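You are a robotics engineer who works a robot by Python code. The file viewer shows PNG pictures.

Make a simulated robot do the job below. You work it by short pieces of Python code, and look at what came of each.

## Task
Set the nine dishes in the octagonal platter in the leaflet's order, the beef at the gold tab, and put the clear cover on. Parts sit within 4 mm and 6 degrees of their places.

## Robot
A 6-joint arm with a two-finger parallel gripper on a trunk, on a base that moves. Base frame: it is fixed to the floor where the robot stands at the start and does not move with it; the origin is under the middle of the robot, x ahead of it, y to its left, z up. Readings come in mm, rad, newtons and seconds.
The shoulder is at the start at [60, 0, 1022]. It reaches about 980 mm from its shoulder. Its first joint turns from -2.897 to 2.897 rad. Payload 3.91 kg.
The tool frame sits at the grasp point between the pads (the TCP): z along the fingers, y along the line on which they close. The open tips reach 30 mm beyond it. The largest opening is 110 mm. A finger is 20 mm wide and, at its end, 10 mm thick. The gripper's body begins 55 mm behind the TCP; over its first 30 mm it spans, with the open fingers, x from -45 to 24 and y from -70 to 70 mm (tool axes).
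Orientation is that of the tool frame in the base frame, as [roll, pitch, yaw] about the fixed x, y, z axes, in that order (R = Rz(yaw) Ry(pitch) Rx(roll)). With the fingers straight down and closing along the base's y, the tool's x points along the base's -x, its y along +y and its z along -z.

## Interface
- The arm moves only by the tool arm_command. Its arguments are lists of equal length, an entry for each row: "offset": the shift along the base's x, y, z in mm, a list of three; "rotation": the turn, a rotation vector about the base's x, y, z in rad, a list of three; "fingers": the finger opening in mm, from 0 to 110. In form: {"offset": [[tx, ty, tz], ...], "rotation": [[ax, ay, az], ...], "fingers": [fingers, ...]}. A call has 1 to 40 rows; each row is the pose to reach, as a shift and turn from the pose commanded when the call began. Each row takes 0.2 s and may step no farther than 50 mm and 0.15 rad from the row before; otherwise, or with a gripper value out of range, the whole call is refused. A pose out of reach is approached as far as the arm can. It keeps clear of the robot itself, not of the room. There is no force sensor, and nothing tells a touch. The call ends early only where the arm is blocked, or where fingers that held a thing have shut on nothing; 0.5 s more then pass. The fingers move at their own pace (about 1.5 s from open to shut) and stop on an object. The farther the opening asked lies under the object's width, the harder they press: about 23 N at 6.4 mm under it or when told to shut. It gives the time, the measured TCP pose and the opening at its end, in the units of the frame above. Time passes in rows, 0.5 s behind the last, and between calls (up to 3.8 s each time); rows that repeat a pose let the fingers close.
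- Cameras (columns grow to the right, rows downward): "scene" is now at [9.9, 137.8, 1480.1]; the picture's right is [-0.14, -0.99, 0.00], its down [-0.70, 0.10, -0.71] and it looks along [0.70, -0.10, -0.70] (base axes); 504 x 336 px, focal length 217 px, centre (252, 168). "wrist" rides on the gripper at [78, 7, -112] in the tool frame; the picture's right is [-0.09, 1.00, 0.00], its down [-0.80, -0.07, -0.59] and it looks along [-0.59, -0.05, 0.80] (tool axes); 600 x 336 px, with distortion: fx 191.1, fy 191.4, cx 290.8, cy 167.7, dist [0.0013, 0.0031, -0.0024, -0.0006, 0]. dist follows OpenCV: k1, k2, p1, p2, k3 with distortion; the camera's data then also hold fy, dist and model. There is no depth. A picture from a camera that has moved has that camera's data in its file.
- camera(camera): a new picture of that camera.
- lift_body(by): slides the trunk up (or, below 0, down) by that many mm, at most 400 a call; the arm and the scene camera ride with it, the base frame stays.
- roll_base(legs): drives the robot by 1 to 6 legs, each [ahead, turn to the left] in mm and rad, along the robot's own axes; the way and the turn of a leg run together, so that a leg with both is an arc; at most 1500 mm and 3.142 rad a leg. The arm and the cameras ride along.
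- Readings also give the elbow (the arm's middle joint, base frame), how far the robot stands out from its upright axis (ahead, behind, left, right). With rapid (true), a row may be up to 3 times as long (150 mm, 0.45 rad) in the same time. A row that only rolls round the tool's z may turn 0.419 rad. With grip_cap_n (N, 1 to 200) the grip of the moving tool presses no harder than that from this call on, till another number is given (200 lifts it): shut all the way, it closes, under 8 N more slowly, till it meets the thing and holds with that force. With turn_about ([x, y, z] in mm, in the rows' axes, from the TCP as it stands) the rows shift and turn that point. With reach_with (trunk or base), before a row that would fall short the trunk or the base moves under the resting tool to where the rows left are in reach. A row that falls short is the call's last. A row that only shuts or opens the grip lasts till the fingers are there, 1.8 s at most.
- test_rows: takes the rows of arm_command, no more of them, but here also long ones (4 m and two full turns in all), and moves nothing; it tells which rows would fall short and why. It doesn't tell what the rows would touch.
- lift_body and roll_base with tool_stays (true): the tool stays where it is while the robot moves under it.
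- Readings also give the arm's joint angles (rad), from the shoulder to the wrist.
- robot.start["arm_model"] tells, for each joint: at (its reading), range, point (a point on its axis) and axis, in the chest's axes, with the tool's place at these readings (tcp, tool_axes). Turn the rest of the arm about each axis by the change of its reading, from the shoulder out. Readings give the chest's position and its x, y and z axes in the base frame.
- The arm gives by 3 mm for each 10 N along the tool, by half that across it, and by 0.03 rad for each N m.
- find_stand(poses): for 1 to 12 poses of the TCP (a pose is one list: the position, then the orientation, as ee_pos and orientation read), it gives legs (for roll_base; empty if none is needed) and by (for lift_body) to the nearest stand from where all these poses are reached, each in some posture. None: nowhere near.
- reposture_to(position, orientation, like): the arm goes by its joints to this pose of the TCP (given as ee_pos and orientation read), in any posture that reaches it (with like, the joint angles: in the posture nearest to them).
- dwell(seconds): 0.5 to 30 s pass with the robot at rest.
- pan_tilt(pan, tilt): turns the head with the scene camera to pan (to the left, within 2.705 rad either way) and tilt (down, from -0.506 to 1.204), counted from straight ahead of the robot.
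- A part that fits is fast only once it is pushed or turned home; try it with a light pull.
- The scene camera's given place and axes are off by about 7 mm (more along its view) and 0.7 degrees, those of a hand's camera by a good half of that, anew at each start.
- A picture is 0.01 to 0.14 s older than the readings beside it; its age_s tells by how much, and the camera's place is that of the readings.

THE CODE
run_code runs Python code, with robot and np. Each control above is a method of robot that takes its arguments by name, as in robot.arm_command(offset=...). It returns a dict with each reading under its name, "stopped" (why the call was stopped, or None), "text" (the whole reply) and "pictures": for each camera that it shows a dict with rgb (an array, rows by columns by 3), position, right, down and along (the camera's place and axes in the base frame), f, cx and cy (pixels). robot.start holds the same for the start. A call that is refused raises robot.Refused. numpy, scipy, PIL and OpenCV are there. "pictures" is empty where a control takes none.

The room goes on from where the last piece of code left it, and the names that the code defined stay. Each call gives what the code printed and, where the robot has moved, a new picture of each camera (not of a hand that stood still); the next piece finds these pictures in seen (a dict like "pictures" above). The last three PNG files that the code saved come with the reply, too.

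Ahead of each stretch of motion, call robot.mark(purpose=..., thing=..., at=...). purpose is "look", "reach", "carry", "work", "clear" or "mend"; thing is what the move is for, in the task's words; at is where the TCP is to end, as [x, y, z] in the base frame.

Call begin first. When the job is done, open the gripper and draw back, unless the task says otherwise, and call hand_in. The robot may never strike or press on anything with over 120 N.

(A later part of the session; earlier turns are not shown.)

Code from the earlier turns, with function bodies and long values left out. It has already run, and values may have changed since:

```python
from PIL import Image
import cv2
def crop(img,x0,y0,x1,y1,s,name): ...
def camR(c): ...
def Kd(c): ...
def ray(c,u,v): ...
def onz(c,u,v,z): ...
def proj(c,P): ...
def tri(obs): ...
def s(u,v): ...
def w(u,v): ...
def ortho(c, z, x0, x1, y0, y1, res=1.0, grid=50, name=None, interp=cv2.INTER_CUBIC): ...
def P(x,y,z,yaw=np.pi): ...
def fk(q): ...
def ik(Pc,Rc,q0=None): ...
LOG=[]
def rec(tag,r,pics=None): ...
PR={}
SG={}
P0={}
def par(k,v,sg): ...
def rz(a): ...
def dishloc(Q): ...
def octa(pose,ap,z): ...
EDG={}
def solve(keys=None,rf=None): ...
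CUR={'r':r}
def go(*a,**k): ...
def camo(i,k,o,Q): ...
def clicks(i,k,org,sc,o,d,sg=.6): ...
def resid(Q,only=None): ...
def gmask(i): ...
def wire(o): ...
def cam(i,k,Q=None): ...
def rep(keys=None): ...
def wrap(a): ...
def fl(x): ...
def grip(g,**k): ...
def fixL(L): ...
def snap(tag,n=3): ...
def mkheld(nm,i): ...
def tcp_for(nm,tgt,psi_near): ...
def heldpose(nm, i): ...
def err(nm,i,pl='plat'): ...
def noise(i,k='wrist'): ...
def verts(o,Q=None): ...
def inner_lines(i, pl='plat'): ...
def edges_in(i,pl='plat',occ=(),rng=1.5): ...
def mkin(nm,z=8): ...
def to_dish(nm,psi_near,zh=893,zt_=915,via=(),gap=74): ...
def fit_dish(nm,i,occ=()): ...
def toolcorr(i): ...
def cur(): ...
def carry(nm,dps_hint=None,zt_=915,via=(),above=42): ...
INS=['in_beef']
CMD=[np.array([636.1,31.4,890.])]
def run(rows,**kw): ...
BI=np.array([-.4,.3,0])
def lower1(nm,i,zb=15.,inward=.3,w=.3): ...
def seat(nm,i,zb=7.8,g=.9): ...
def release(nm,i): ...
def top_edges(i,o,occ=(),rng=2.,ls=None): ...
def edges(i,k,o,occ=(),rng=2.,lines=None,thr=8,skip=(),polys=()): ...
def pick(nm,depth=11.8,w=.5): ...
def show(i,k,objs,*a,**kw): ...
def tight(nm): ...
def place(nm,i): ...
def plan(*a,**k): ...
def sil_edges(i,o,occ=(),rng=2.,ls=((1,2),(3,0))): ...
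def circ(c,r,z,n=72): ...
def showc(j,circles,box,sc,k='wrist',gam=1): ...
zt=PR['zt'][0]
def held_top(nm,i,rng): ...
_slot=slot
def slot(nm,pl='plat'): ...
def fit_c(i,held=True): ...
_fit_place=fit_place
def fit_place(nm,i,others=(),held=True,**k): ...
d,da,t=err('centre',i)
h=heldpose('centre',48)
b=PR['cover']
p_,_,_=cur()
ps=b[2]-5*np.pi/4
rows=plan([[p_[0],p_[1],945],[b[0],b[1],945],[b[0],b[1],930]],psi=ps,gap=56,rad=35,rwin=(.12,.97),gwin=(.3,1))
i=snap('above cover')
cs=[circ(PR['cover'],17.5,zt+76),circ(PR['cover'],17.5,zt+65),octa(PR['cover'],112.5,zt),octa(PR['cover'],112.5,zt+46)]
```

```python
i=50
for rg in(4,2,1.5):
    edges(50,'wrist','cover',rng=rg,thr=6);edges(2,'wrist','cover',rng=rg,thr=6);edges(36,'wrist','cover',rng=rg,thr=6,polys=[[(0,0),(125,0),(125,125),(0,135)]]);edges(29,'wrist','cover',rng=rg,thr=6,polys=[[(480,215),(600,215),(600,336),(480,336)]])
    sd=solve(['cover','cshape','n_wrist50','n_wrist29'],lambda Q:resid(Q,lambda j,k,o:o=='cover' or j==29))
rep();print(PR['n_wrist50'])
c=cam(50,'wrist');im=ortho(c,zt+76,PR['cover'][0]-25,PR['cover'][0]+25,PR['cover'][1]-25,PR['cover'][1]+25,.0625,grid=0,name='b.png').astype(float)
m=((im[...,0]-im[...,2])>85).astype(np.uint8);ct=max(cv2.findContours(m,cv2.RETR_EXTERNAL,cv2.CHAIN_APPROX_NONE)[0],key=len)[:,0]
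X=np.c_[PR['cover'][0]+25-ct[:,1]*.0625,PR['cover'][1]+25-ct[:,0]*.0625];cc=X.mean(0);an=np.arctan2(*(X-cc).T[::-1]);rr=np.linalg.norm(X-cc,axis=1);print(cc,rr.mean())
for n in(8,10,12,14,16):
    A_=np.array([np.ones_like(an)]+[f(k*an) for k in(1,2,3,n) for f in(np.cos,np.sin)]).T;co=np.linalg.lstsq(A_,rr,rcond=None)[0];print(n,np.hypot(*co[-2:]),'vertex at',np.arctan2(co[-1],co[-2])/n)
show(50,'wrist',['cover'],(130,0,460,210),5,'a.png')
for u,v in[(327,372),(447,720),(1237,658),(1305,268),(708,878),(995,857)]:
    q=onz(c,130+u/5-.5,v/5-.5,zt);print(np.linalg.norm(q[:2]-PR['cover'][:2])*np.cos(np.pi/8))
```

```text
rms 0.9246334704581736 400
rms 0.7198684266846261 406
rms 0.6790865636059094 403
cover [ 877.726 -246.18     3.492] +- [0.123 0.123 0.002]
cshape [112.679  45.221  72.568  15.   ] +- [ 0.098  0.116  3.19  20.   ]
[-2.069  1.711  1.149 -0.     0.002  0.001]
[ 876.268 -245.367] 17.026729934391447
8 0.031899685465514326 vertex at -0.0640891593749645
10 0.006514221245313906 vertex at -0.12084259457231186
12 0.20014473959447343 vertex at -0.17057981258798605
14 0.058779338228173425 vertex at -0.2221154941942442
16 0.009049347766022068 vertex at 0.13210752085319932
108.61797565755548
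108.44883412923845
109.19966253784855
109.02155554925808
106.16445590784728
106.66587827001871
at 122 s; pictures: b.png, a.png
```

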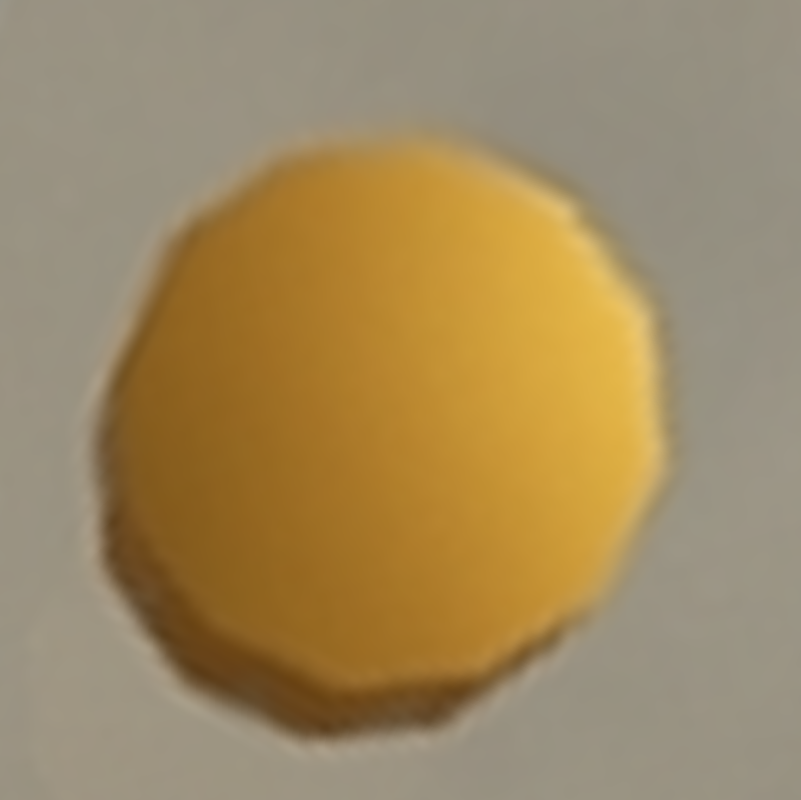

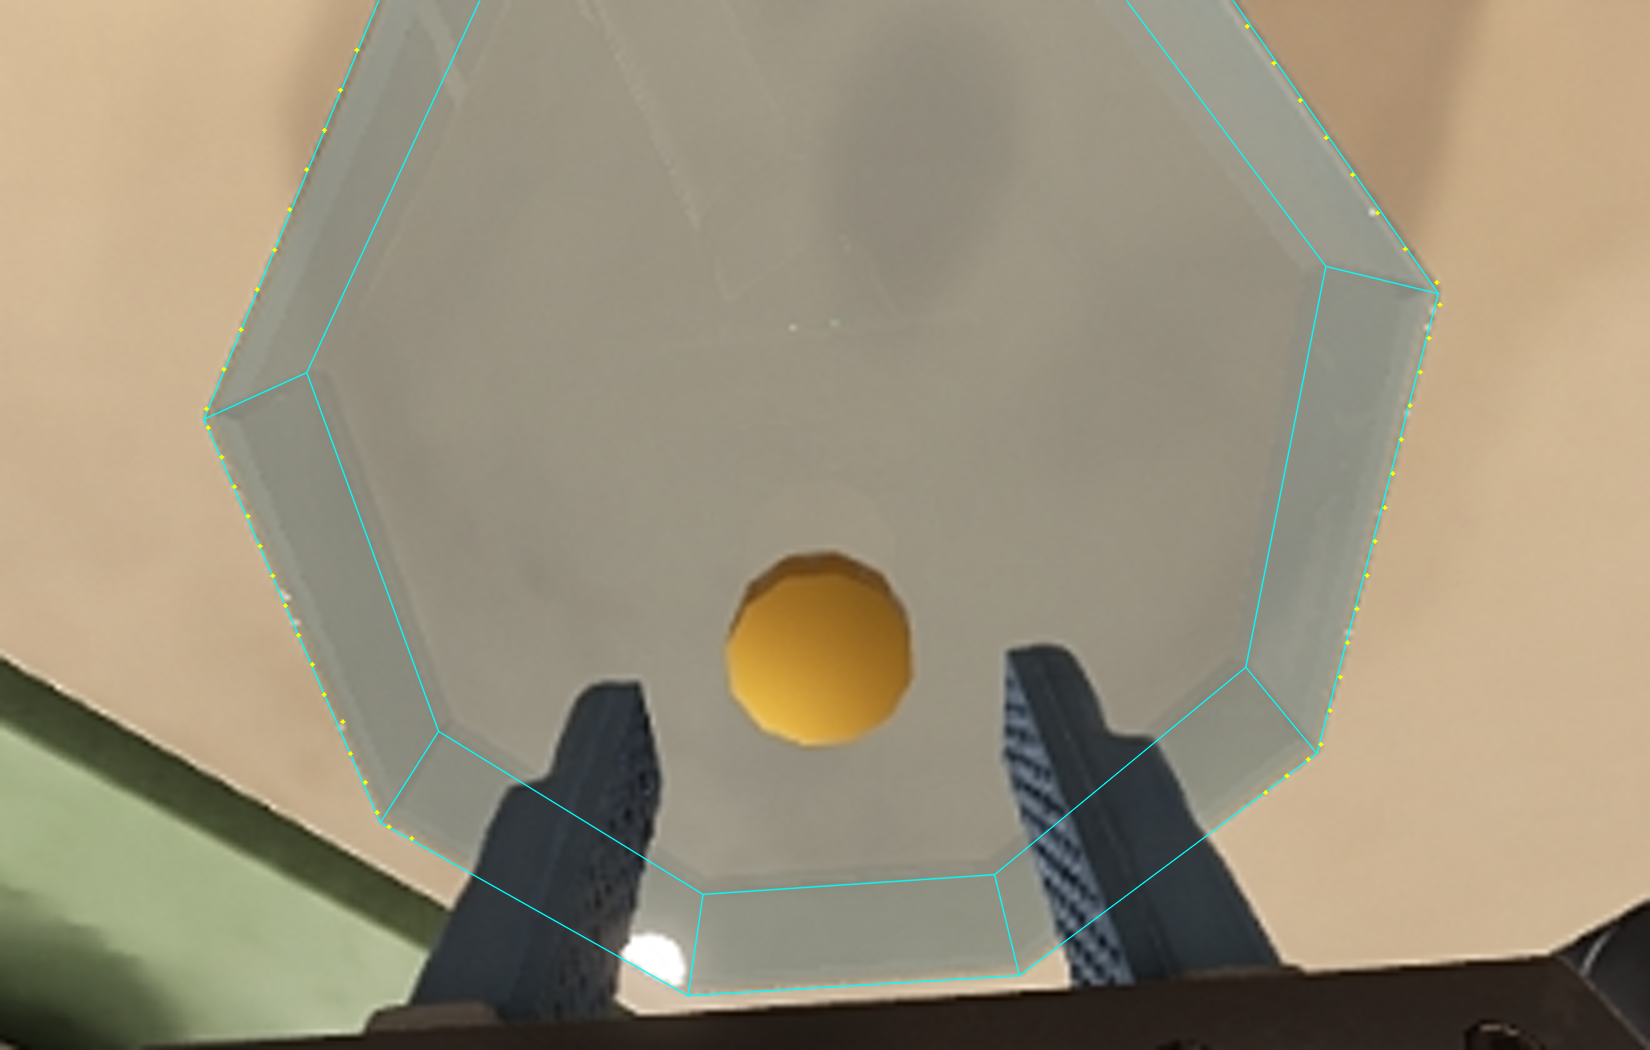

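```python
b=PR['cover'];p_,_,ps=cur();print(p_-CMD[0])
T=np.array([b[0],b[1],885.])-.5*(CMD[0]+[-1.3,0,.8]-p_)
go([T+[0,0,22],T],psi=b[2]-5*np.pi/4,step=18,rwin=(0,.5),rad=12)
r=grip(25);i=snap('cover gripped')
par('held_cover',[0,0,-40,wrap(b[2]-cur()[2]),0,0],[2.5,.7,1.2,.02,.006,.012])
for rg in(5,2,1.5):
    edges(i,'wrist',f'held_cover@{i}',rng=rg,thr=6);solve(['held_cover'],lambda Q:resid(Q,lambda j,k,o:j==i))
print(PR['held_cover']);show(i,'wrist',[f'held_cover@{i}'],(100,0,500,220),4,'a.png')
```

```text
[-3.068  1.279  1.747]
rows 5 stopped None pos [ 878.9 -247.4  883.6] psi -0.4336 tilt [-0.006  0.003  0.   ] gap 56.2 q [0.374, 0.539, 0.0, 1.892, -0.007, 0.712, 0.464] chest [317.3, -282.5, 1022.6]
  cmd [ 879.91  -246.82   883.726]
rows 1 stopped None pos [ 878.5 -247.6  883.4] psi -0.4336 tilt [-0.004 -0.002 -0.   ] gap 33.4 q [0.375, 0.538, 0.0, 1.895, -0.007, 0.705, 0.463] chest [317.1, -282.5, 1022.6]
  cmd [ 879.91  -246.82   883.726]
snap 51 cover gripped
 tool [ 878.637 -246.336  884.729] read [ 878.5 -247.6  883.4]
rms 1.1306077061904867 55
rms 1.0147104801819427 55
rms 1.0002289684475447 56
[  1.176   0.206 -40.28   -2.354  -0.004  -0.006]
at 124 s; pictures: scene, wrist, a.png
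```

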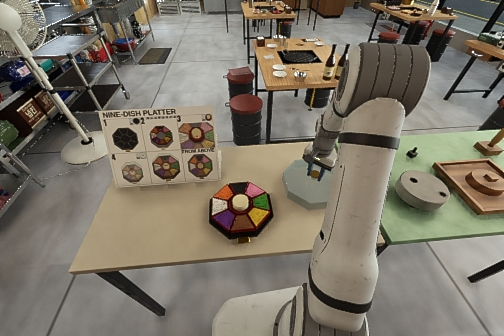

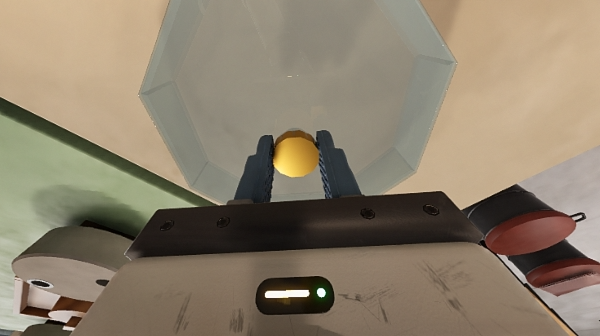

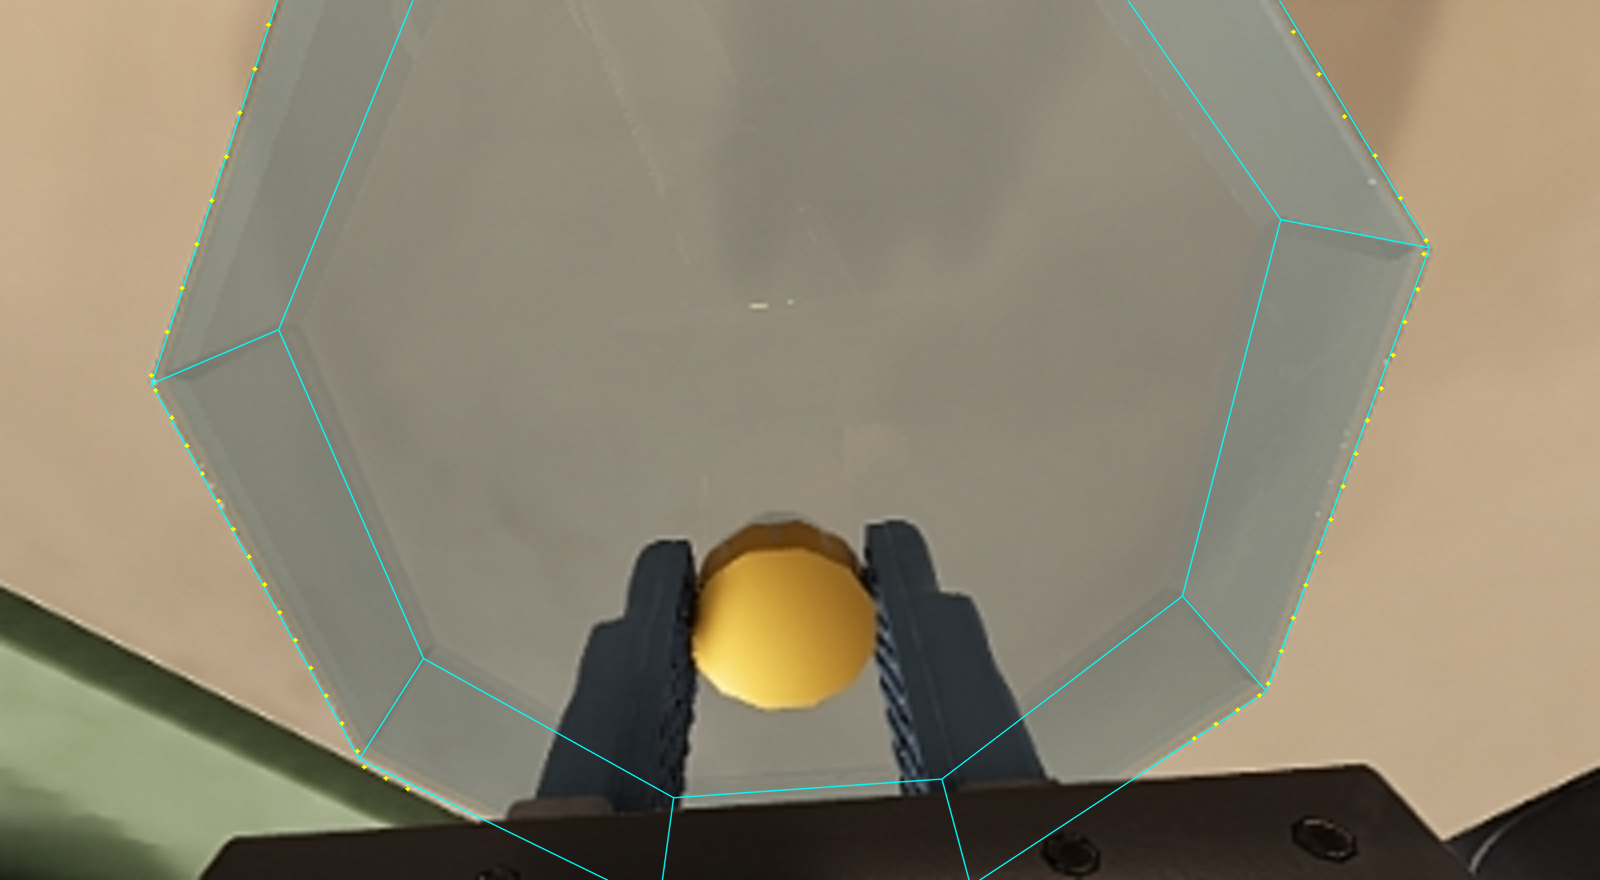

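```python
EDG.pop((51,'wrist','held_cover@51'));P0['held_cover']=PR['held_cover'].copy();SG['held_cover'][:]=[1.5,.5,.7,.01,.005,.02]
p_,_,ps0=cur();xy,ps=tcp_for('cover',PR['plat'],ps0)
rows=plan([[p_[0],p_[1],972],[*xy,972],[*xy,937]],psi=ps,rad=30,rwin=(.1,.9),step=32)
print(robot.test_rows(**rows)['text'])
robot.mark(purpose='carry',thing='clear cover',at=fl([*xy,900]))
run(rows);i=snap('cover over platter',5)
def fit_cov(i,held=True):
    h=f'held_cover@{i}';SG[f'n_wrist{i}']=np.array([2,2,1,.002,.002,.004])
    for it in range(3):
        edges(i,'wrist','plat',occ=INS,rng=[3.5,1.5,1.5][it],thr=5)
        if held: edges(i,'wrist',h,rng=[4,1.5,1.5][it],thr=6)
        for o in INS: sil_edges(i,o,rng=[3,2,1.5][it],ls=((1,2),(3,0)))
        solve([f'n_wrist{i}','held_cover'],lambda Q:np.r_[resid(Q,lambda j,k,o:j==i and o[:3]!='in_'),.5*resid(Q,lambda j,k,o:j==i)])
    print('n',PR[f'n_wrist{i}'],'held',PR['held_cover'],'edge heights',verts(h)[8:16,2]-zt)
    show(i,'wrist',[h,'plat']+INS,(110,0,480,220),4,'a.png');crop(LOG[i]['wrist']['rgb'],110,0,480,220,4,'b.png');return err('cover',i)
fit_cov(i)
```

```text
every row is in reach
rows 15 stopped None pos [698.4  -0.2 935.5] psi -0.4356 tilt [ 0.001 -0.    -0.   ] gap 33.4 q [-0.269, 0.278, 0.0, 2.15, 0.0, 0.712, 1.103] chest [317.2, -282.4, 1022.6]
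  cmd [702.165   0.995 935.997]
snap 52 cover over platter
 tool [699.355  -0.245 935.846] read [698.4  -0.2 935.5]
rms 0.6293999301943098 225
rms 0.503271151585172 220
rms 0.5130604866949332 220
n [-0.978  0.87  -0.422 -0.001 -0.     0.002] held [  1.371  -0.063 -40.575  -2.357   0.002   0.003] edge heights [49.757 49.498 49.659 50.147 50.675 50.935 50.774 50.286]
err radial 2.45 tang 0.02 yaw -0.0006 bottom above table 49.85
at 127 s; pictures: scene, wrist, a.png, b.png
```

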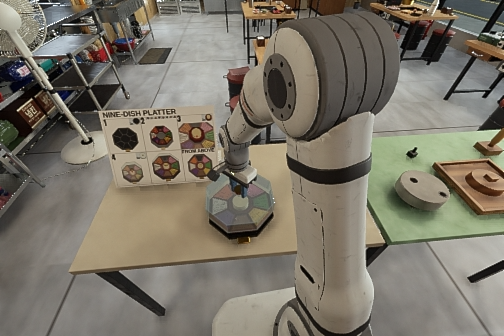

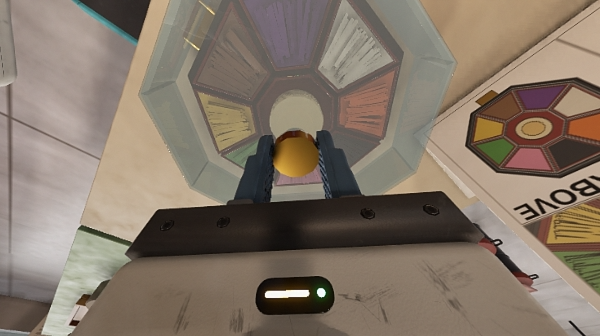

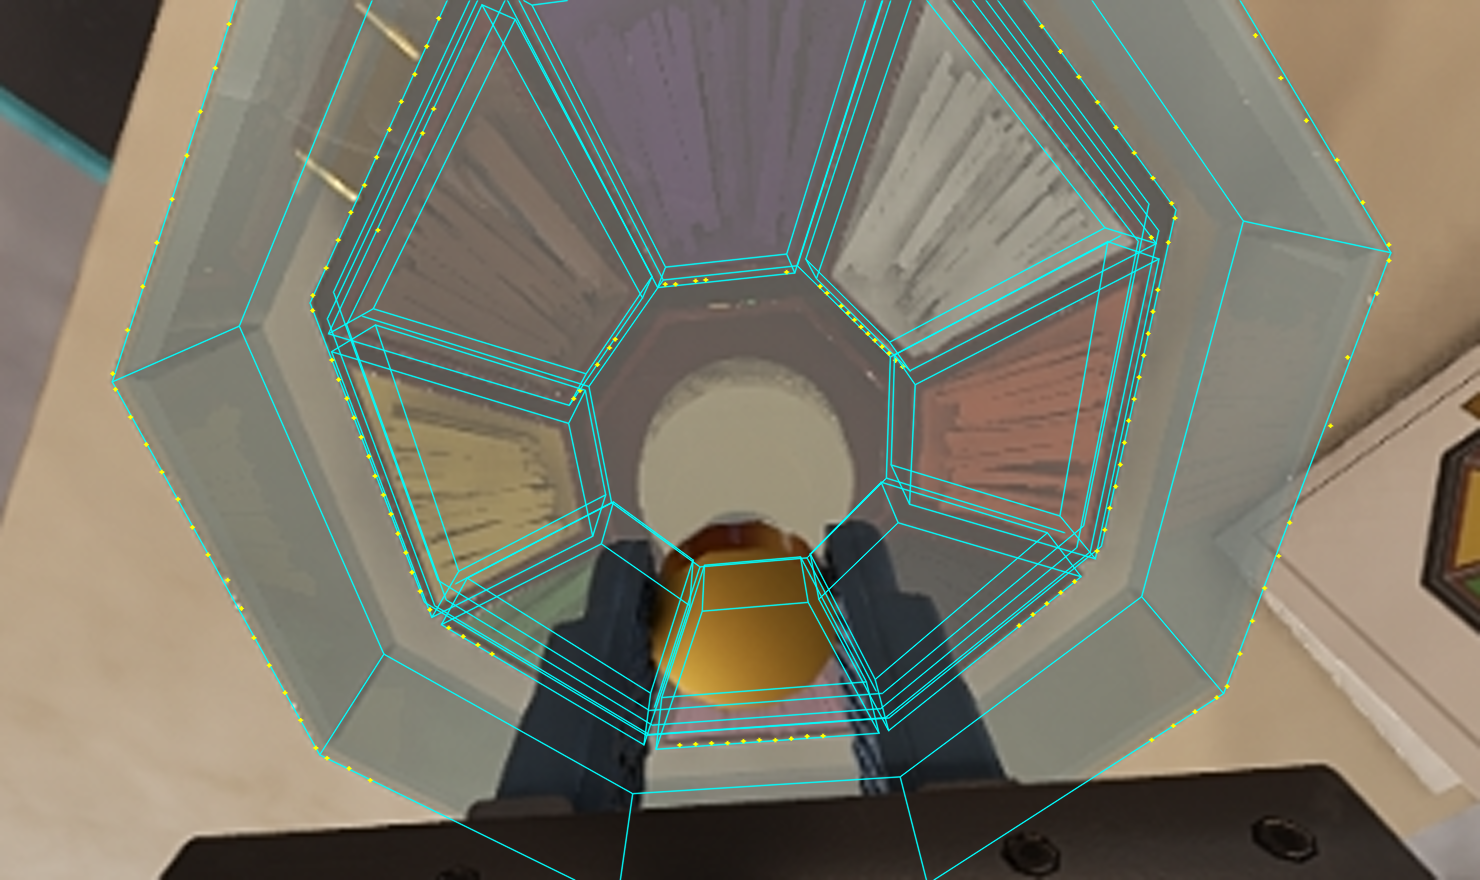

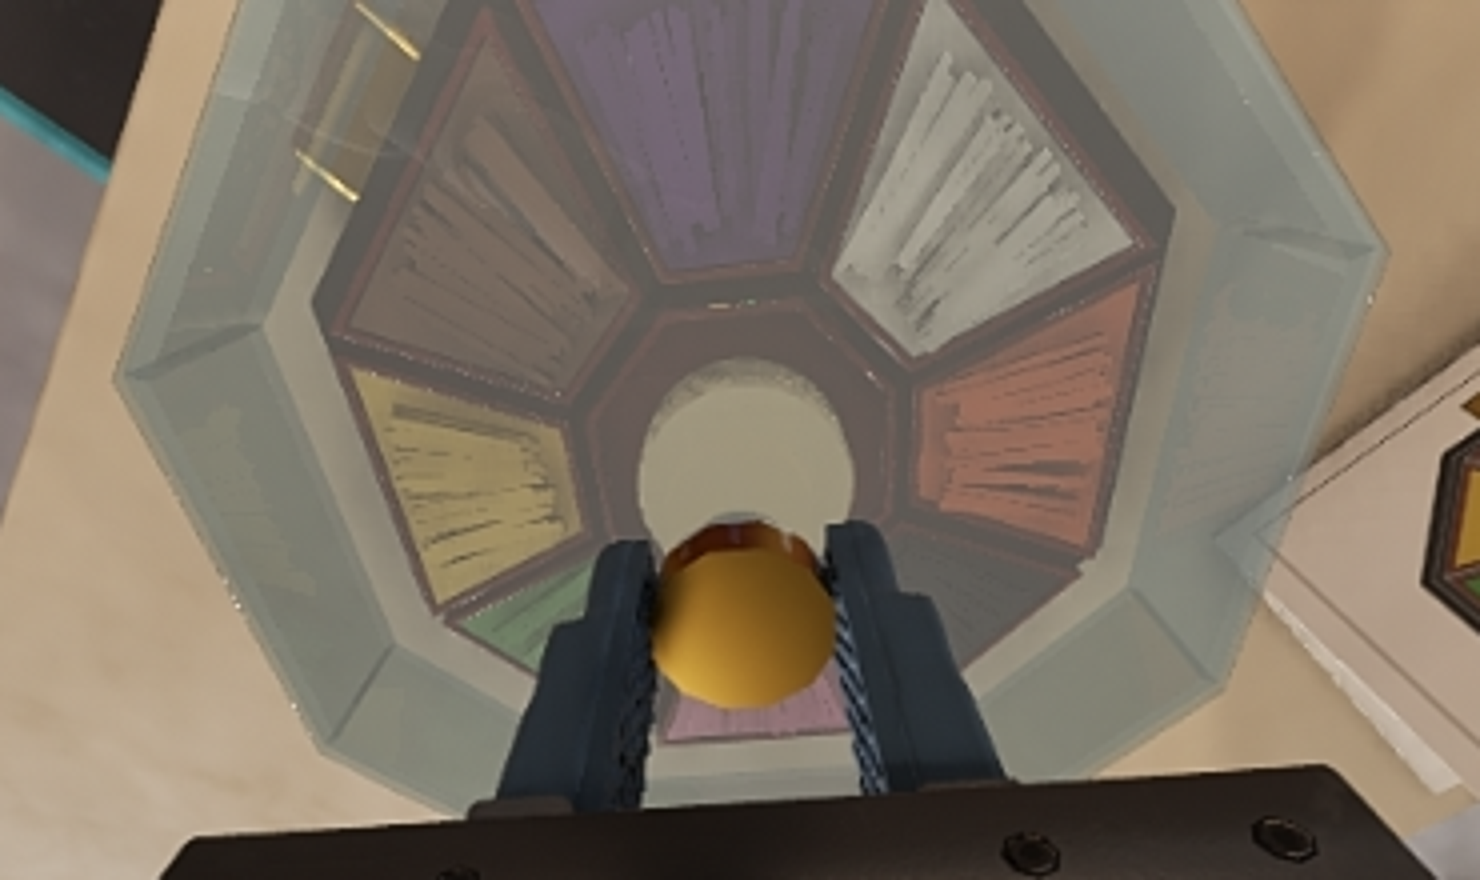

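```python
def fit_place(nm,i,others=(),held=True,**k): return fit_cov(i,True)
P0['held_cover']=PR['held_cover'].copy();SG['held_cover'][:]=[.5,.3,.4,.005,.003,.01]
i=lower1('cover',52,zb=27.5,inward=0)
```

```text
err radial 2.45 tang 0.02 yaw -0.0006 bottom above table 49.85
true-cmd [-3.693 -0.344 -0.523]
rows 4 stopped None pos [704.    1.1 912.6] psi -0.4336 tilt [ 0.002 -0.001 -0.   ] gap 33.4 q [-0.267, 0.328, 0.0, 2.155, 0.0, 0.656, 1.1] chest [317.4, -282.3, 1022.6]
  cmd [703.887   1.753 913.651]
snap 53 cover over dividers
 tool [702.605   1.722 913.583] read [704.    1.1 912.6]
rms 0.8281284028256843 223
rms 0.6465208859535363 204
rms 0.583525440671922 197
n [-0.784  0.573  0.228  0.     0.001  0.01 ] held [  1.624  -0.315 -40.677  -2.359   0.004   0.005] edge heights [27.306 27.027 27.233 27.803 28.403 28.681 28.475 27.906]
err radial -1.75 tang -0.70 yaw 0.0049 bottom above table 28.00
true-cmd [-1.819  1.239  0.084]
at 128 s; pictures: scene, wrist, a.png, b.png
```

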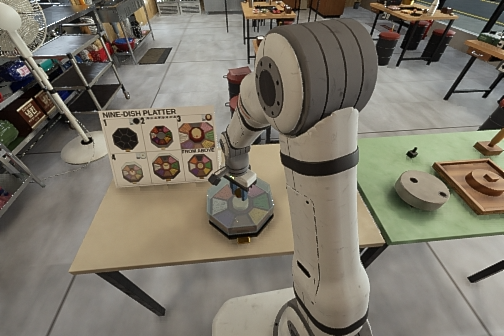

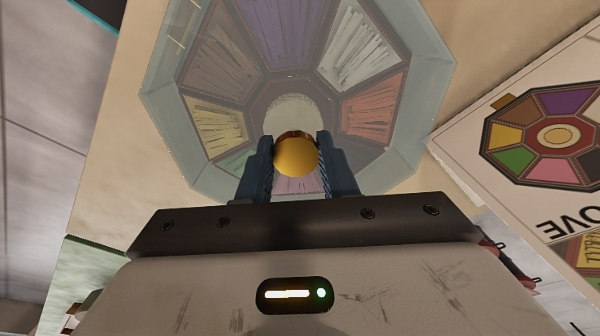

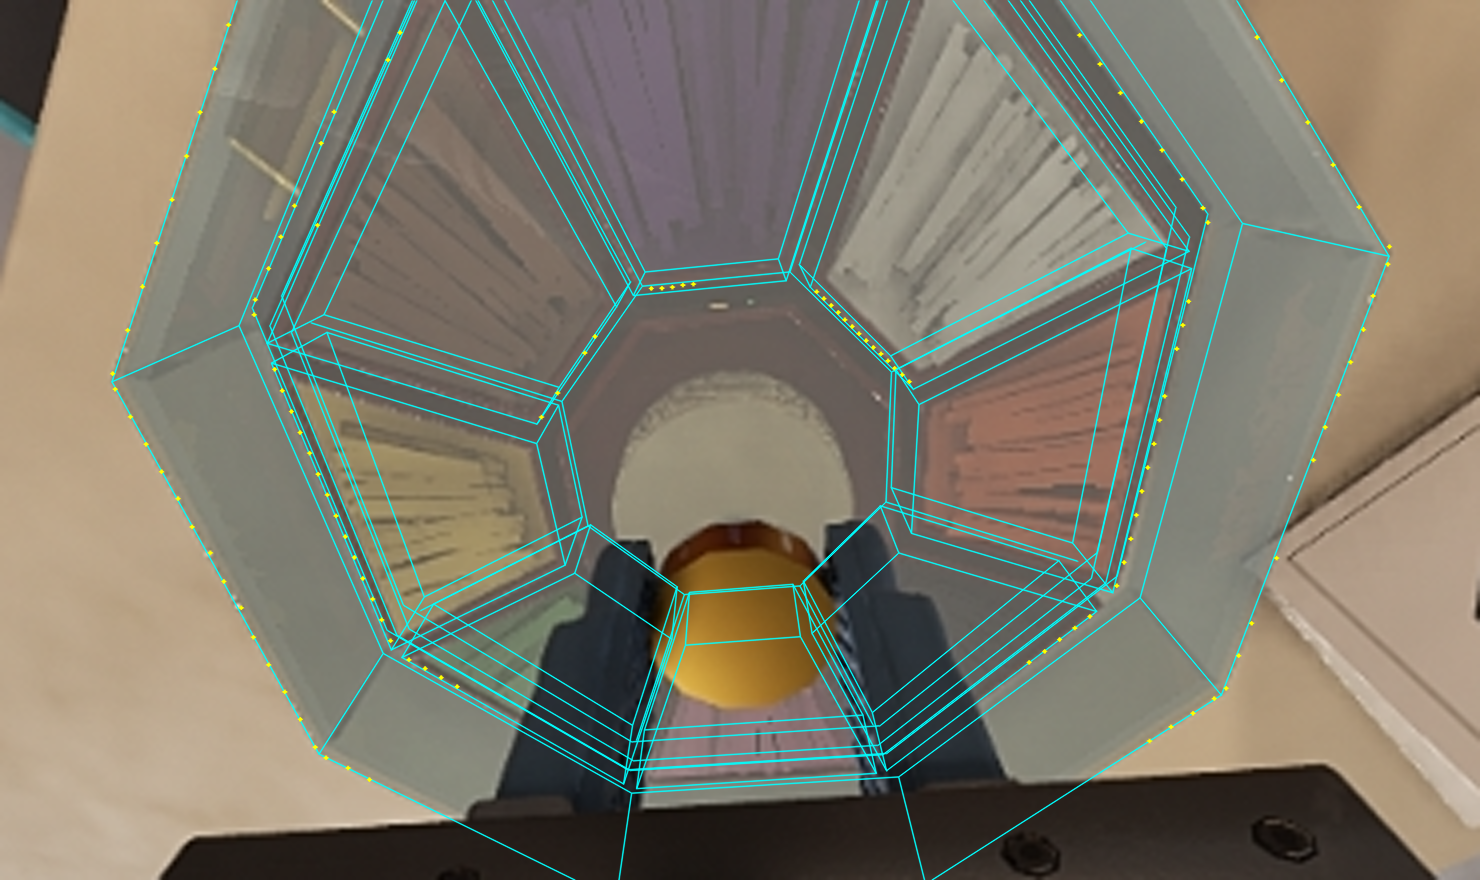

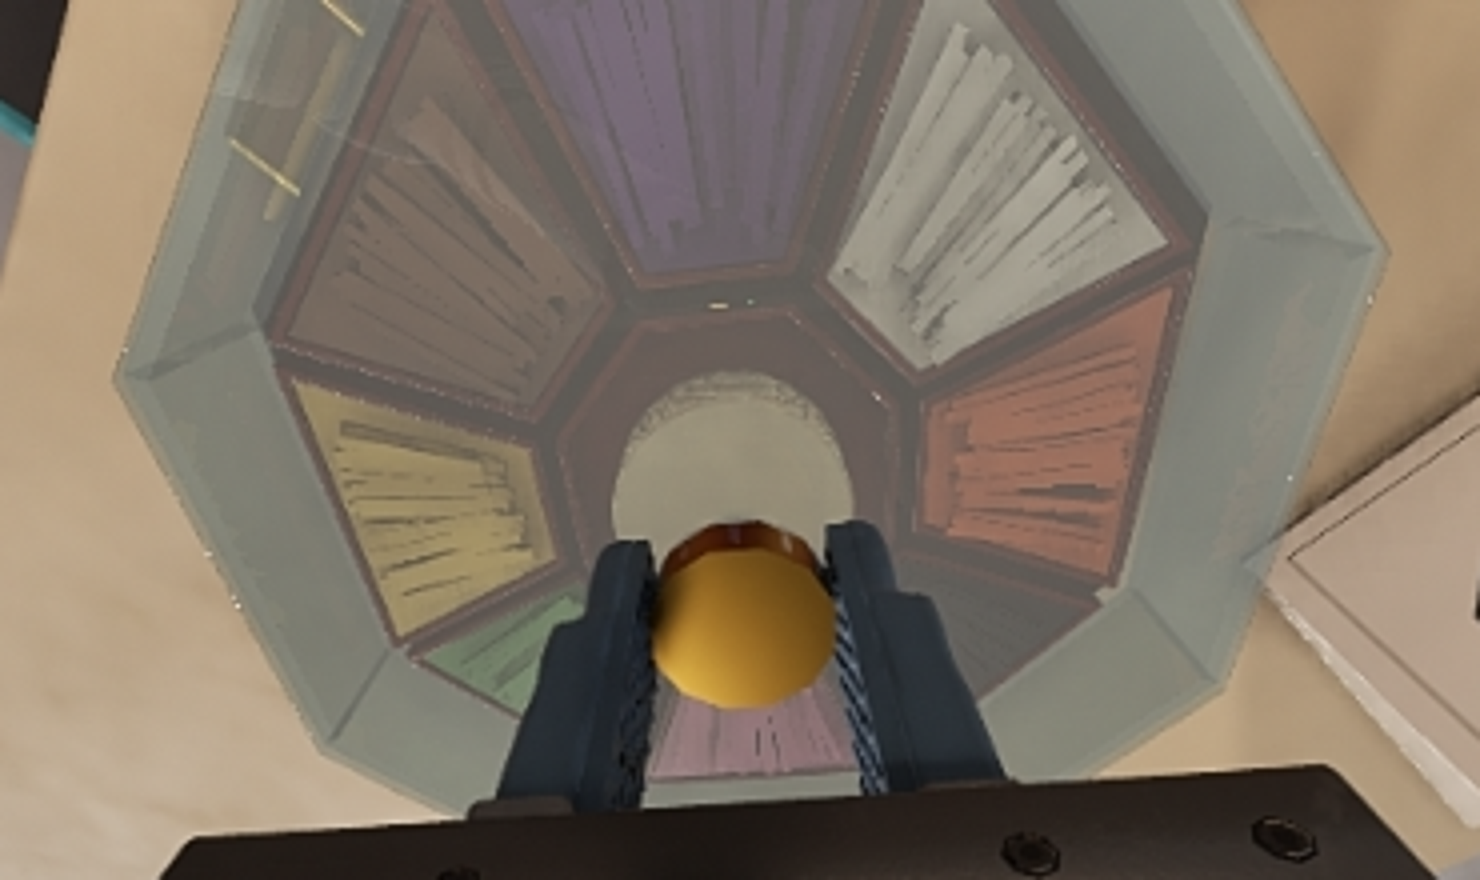

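```python
d,da,t=err('cover',53);d=.8*d;dz=13.-28.
p_,_,_=cur();robot.mark(purpose='work',thing='clear cover',at=fl([*(p_[:2]+d),p_[2]+dz]))
fr=[.04,.15,.4,.7,.9,1]
run(dict(offset=[fl([*d,dz*f]) for f in fr],rotation=[[0,0,0]]*6,fingers=[25]*6))
i=snap('cover seated',5);fit_cov(i);print(cur()[0]-CMD[0])
```

```text
err radial -1.75 tang -0.70 yaw 0.0049 bottom above table 28.00
rows 6 stopped None pos [702.5  -0.2 902.4] psi -0.4336 tilt [-0.001 -0.002 -0.   ] gap 33.4 q [-0.267, 0.351, 0.0, 2.168, -0.002, 0.625, 1.103] chest [316.8, -282.5, 1022.8]
  cmd [702.771   0.743 898.651]
snap 54 cover seated
 tool [700.934   0.669 901.294] read [702.5  -0.2 902.4]
rms 0.5752416312925763 215
rms 0.4713017930666859 202
rms 0.4603778877556198 203
n [-0.499  0.45   0.54  -0.001 -0.     0.   ] held [  1.697  -0.3   -40.57   -2.359   0.001   0.002] edge heights [15.559 15.531 15.587 15.692 15.786 15.814 15.758 15.652]
err radial 0.45 tang 1.04 yaw -0.0028 bottom above table 16.25
[-2.3    0.325  3.223]
at 130 s; pictures: scene, wrist, a.png, b.png
```

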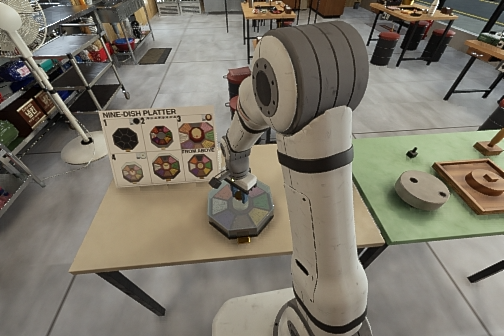

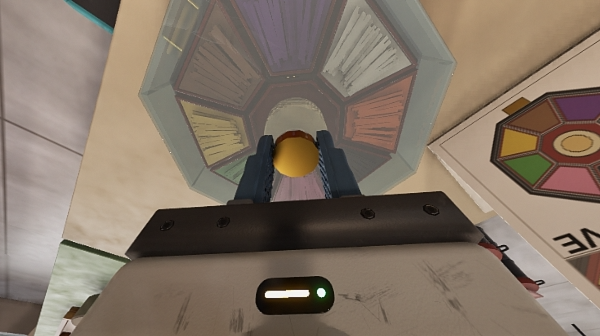

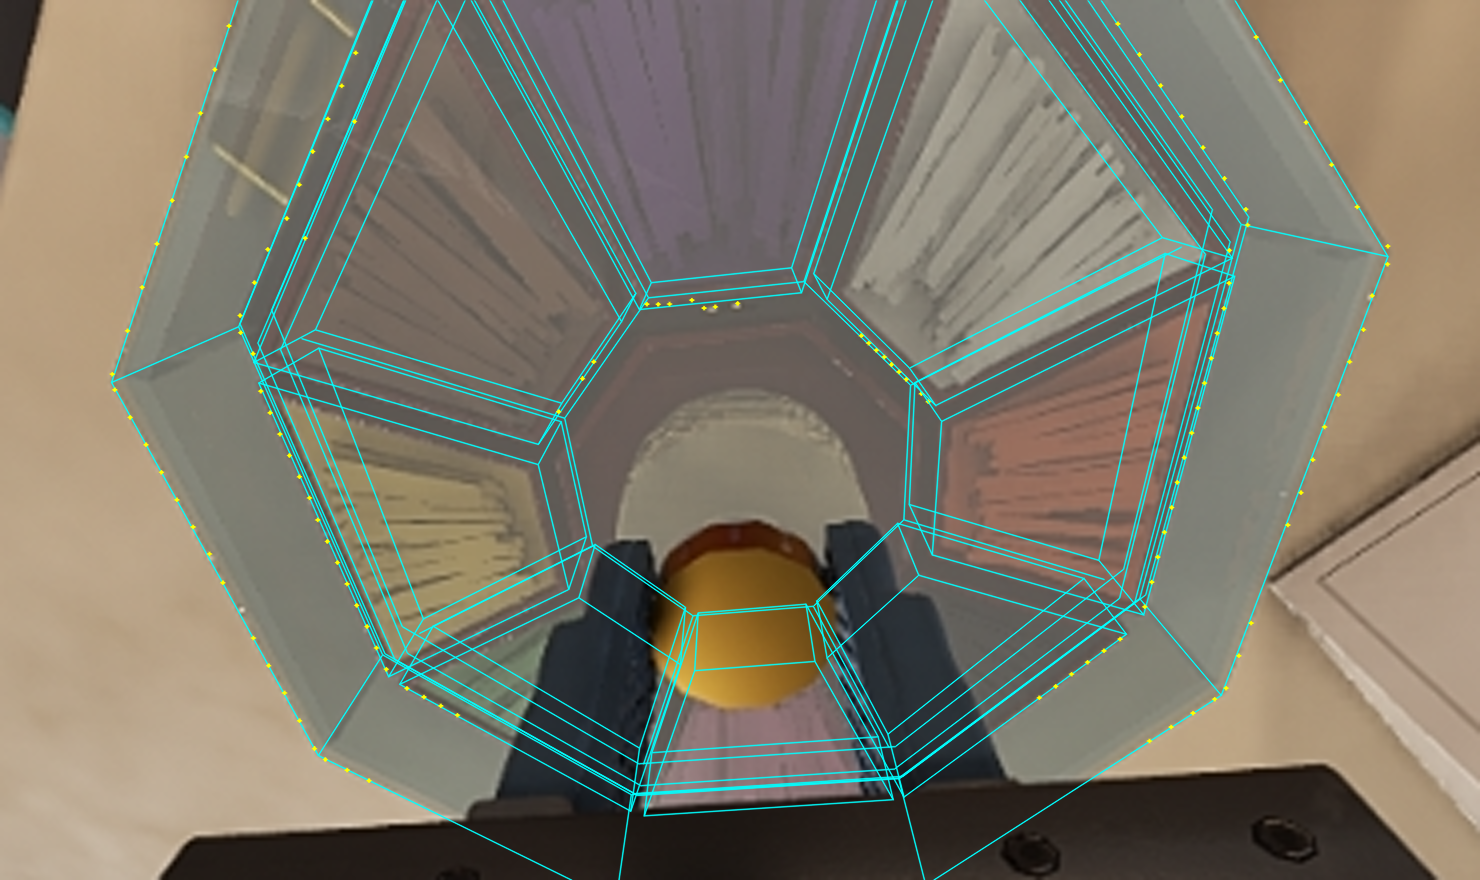

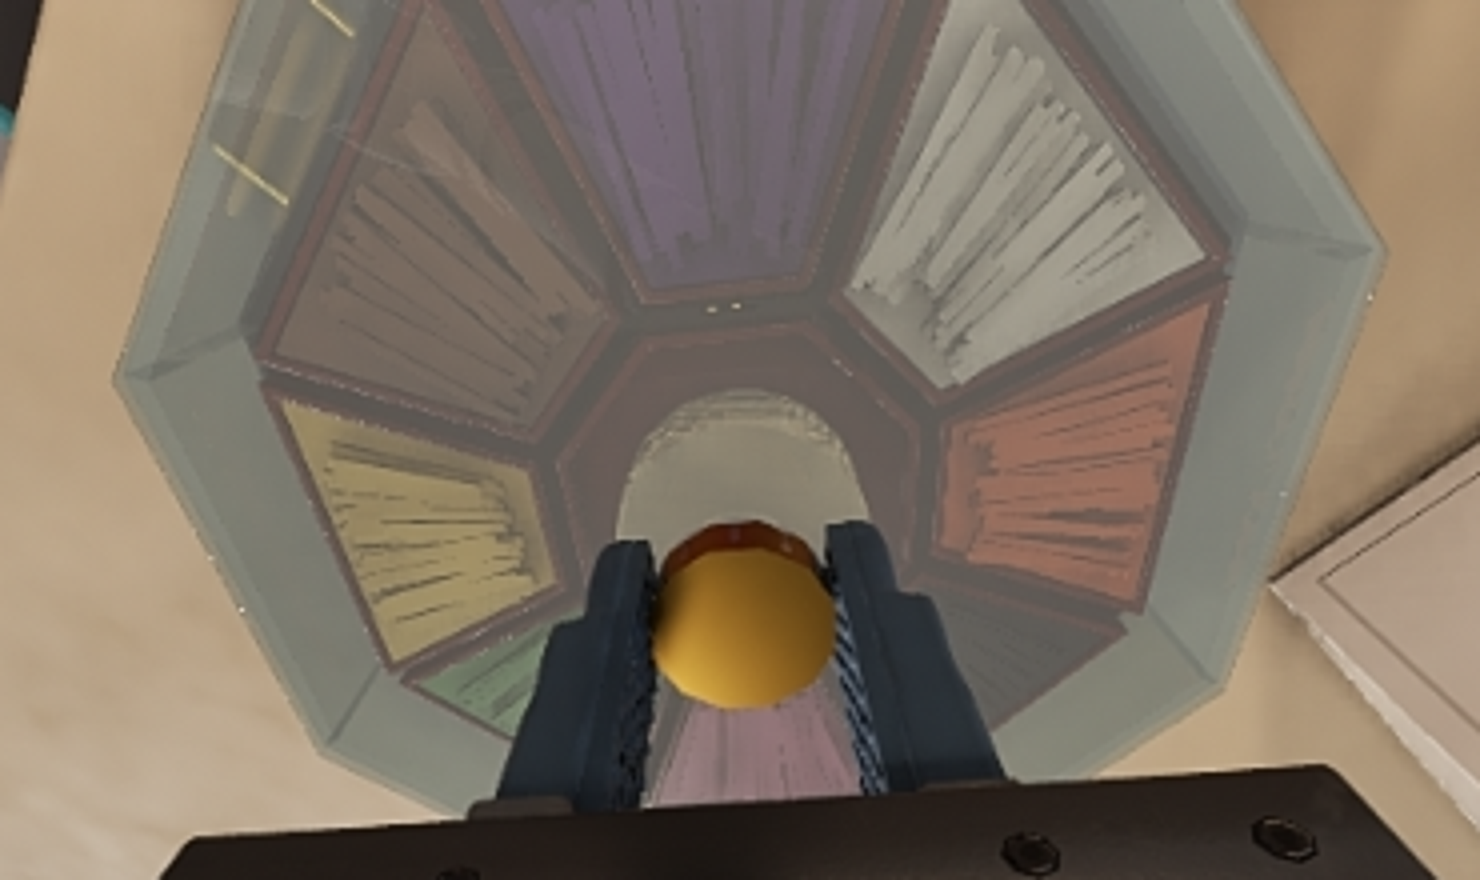

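```python
for a,b in[(15,18),(25,28),(35,38),(45,48),(51,54)]: print(LOG[b]['tag'],fk(LOG[b]['q'])[0][2]-fk(LOG[a]['q'])[0][2])
run(dict(offset=[[0,0,-1.5],[0,0,-3.]],rotation=[[0,0,0]]*2,fingers=[25]*2))
i=snap('cover pressed',5);fit_cov(i);print(cur()[0]-CMD[0],fk(LOG[i]['q'])[0][2]-fk(LOG[51]['q'])[0][2])
```

```text
white seated 8.603831385738744
black seated 8.115685592567502
green seated 8.873229012134146
centre seated 7.7149395415088975
cover seated 16.283282261651877
rows 2 stopped None pos [702.5  -0.2 902.4] psi -0.4336 tilt [-0.    -0.002  0.   ] gap 33.4 q [-0.267, 0.351, 0.0, 2.166, -0.002, 0.625, 1.101] chest [315.6, -282.2, 1021.5]
  cmd [702.771   0.743 895.651]
snap 55 cover pressed
 tool [700.868   0.684 901.274] read [702.5  -0.2 902.4]
rms 0.6167757184370722 209
rms 0.5128812426850419 210
rms 0.5136306344692837 207
n [-0.494  0.331  0.543 -0.001 -0.     0.001] held [  1.625  -0.272 -40.55   -2.358   0.002   0.002] edge heights [15.447 15.405 15.52  15.723 15.896 15.937 15.823 15.62 ]
err radial 0.48 tang 0.93 yaw -0.0006 bottom above table 16.26
[-2.33   0.275  6.207] 16.776312680399116
at 130 s; pictures: scene, wrist, a.png, b.png
```

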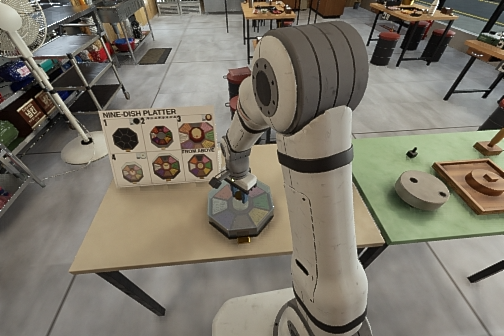

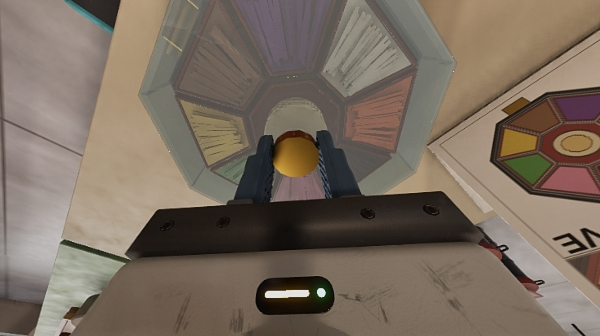

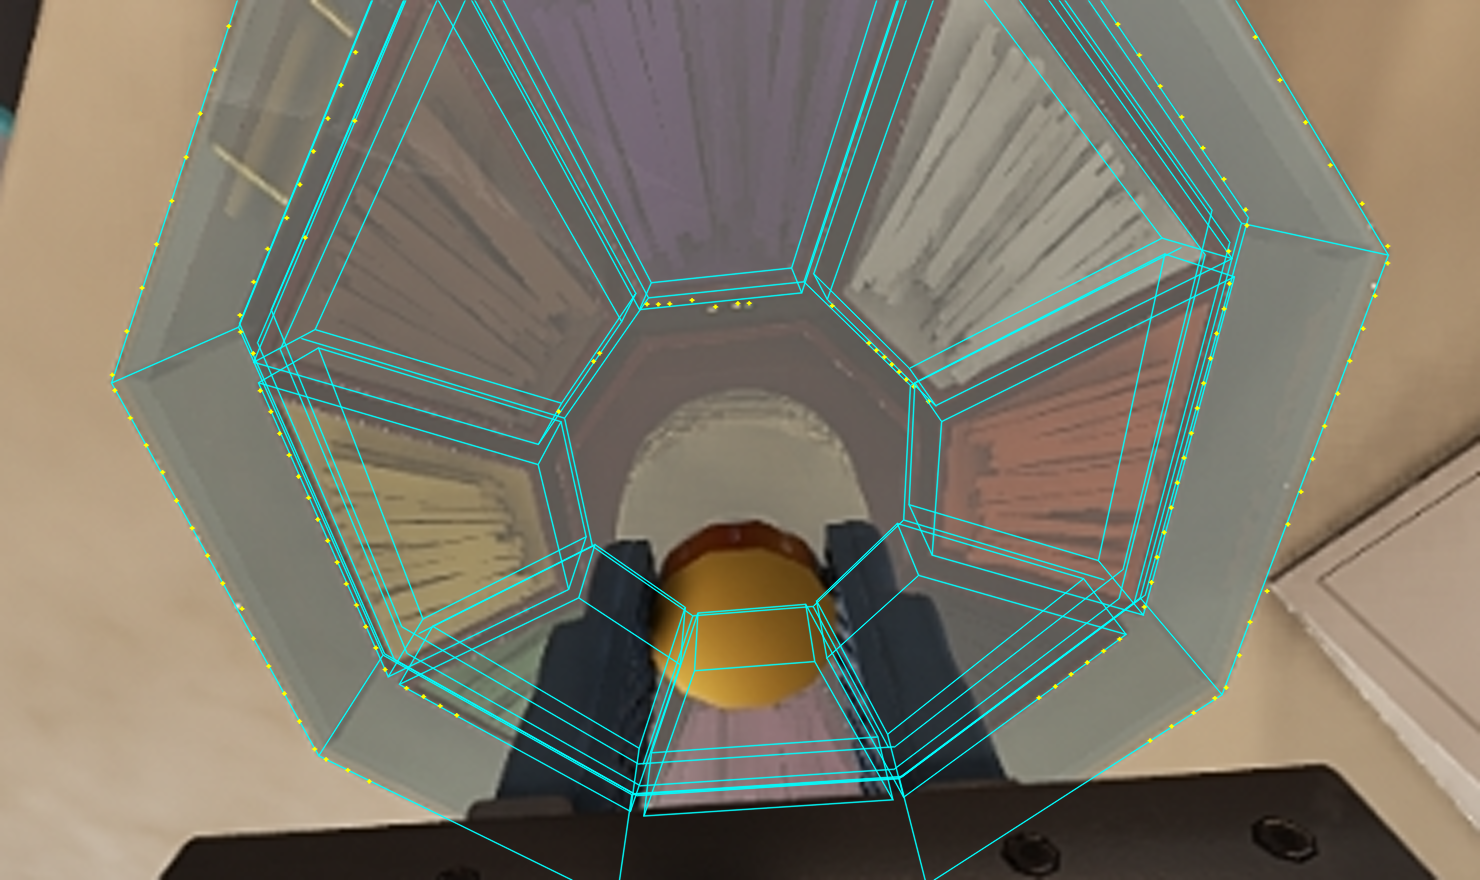

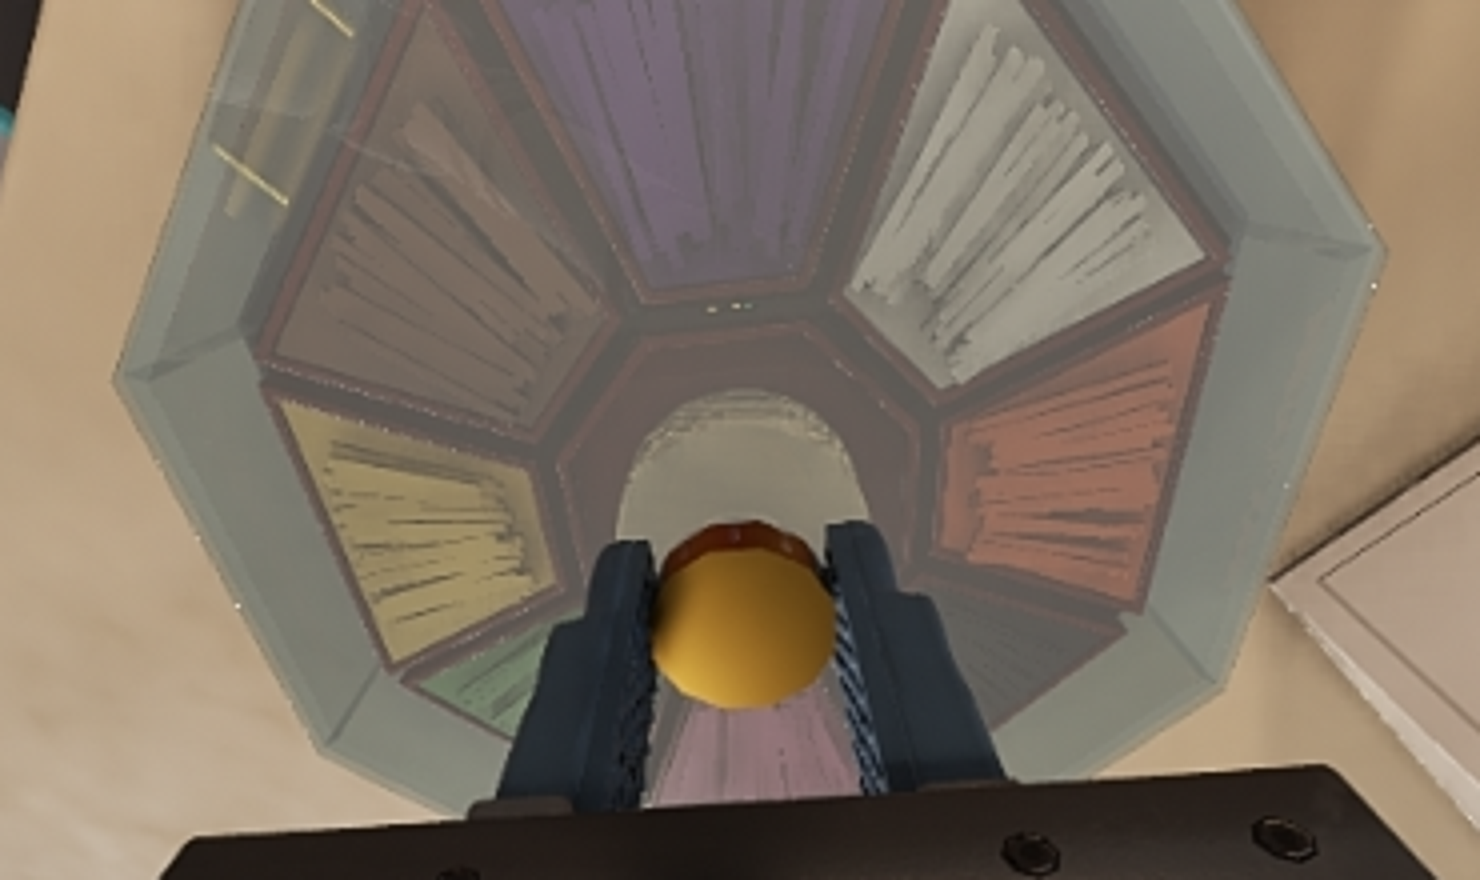

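```python
p_,_,ps=cur();robot.mark(purpose='clear',thing='clear cover',at=[730,-230,1030])
run(dict(offset=[[0,0,1.5],[0,0,3],[0,0,4],[0,0,4.5]],rotation=[[0,0,0]]*4,fingers=[70]*4))
assert CUR['r']['finger_gap']>45
go([[p_[0],p_[1],1000],[730,-230,1030]],psi=0.45,gap=110,rad=55,rwin=(.2,1),gwin=(0,1))
i=snap('done',5)
Image.fromarray(showc(i,[octa(PR['plat'],112.7,zt+16),octa(PR['plat'],112.7,zt+61.2),octa(PR['plat'],113.5,zt)],(195,165,295,255),10,k='scene')).save('a.png')
crop(LOG[i]['scene']['rgb'],160,140,300,260,8,'b.png')
Image.fromarray(np.vstack([showc(i,c_,(370,20,600,170),4) for c_ in([],[octa(PR['plat'],112.7,zt+16),octa(PR['plat'],112.7,zt+61.2),octa(PR['plat'],113.5,zt)])])).save('c.png')
```

```text
rows 4 stopped None pos [702.8   0.9 899.6] psi -0.4336 tilt [-0.    -0.002  0.   ] gap 70.1 q [-0.264, 0.353, 0.0, 2.169, -0.002, 0.62, 1.1] chest [316.6, -282.6, 1021.4]
  cmd [702.771   0.743 900.151]
rows 11 stopped None pos [ 730.4 -231.  1031.1] psi 0.4516 tilt [-0.005  0.005  0.   ] gap 110.3 q [0.321, 0.002, 0.0, 2.196, -0.005, 0.951, -0.368] chest [316.5, -282.7, 1021.4]
  cmd [ 729.971 -230.157 1030.551]
snap 56 done
 tool [ 730.082 -231.76  1030.802] read [ 730.4 -231.  1031.1]
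at 134 s; pictures: scene, wrist, a.png, b.png, c.png
```

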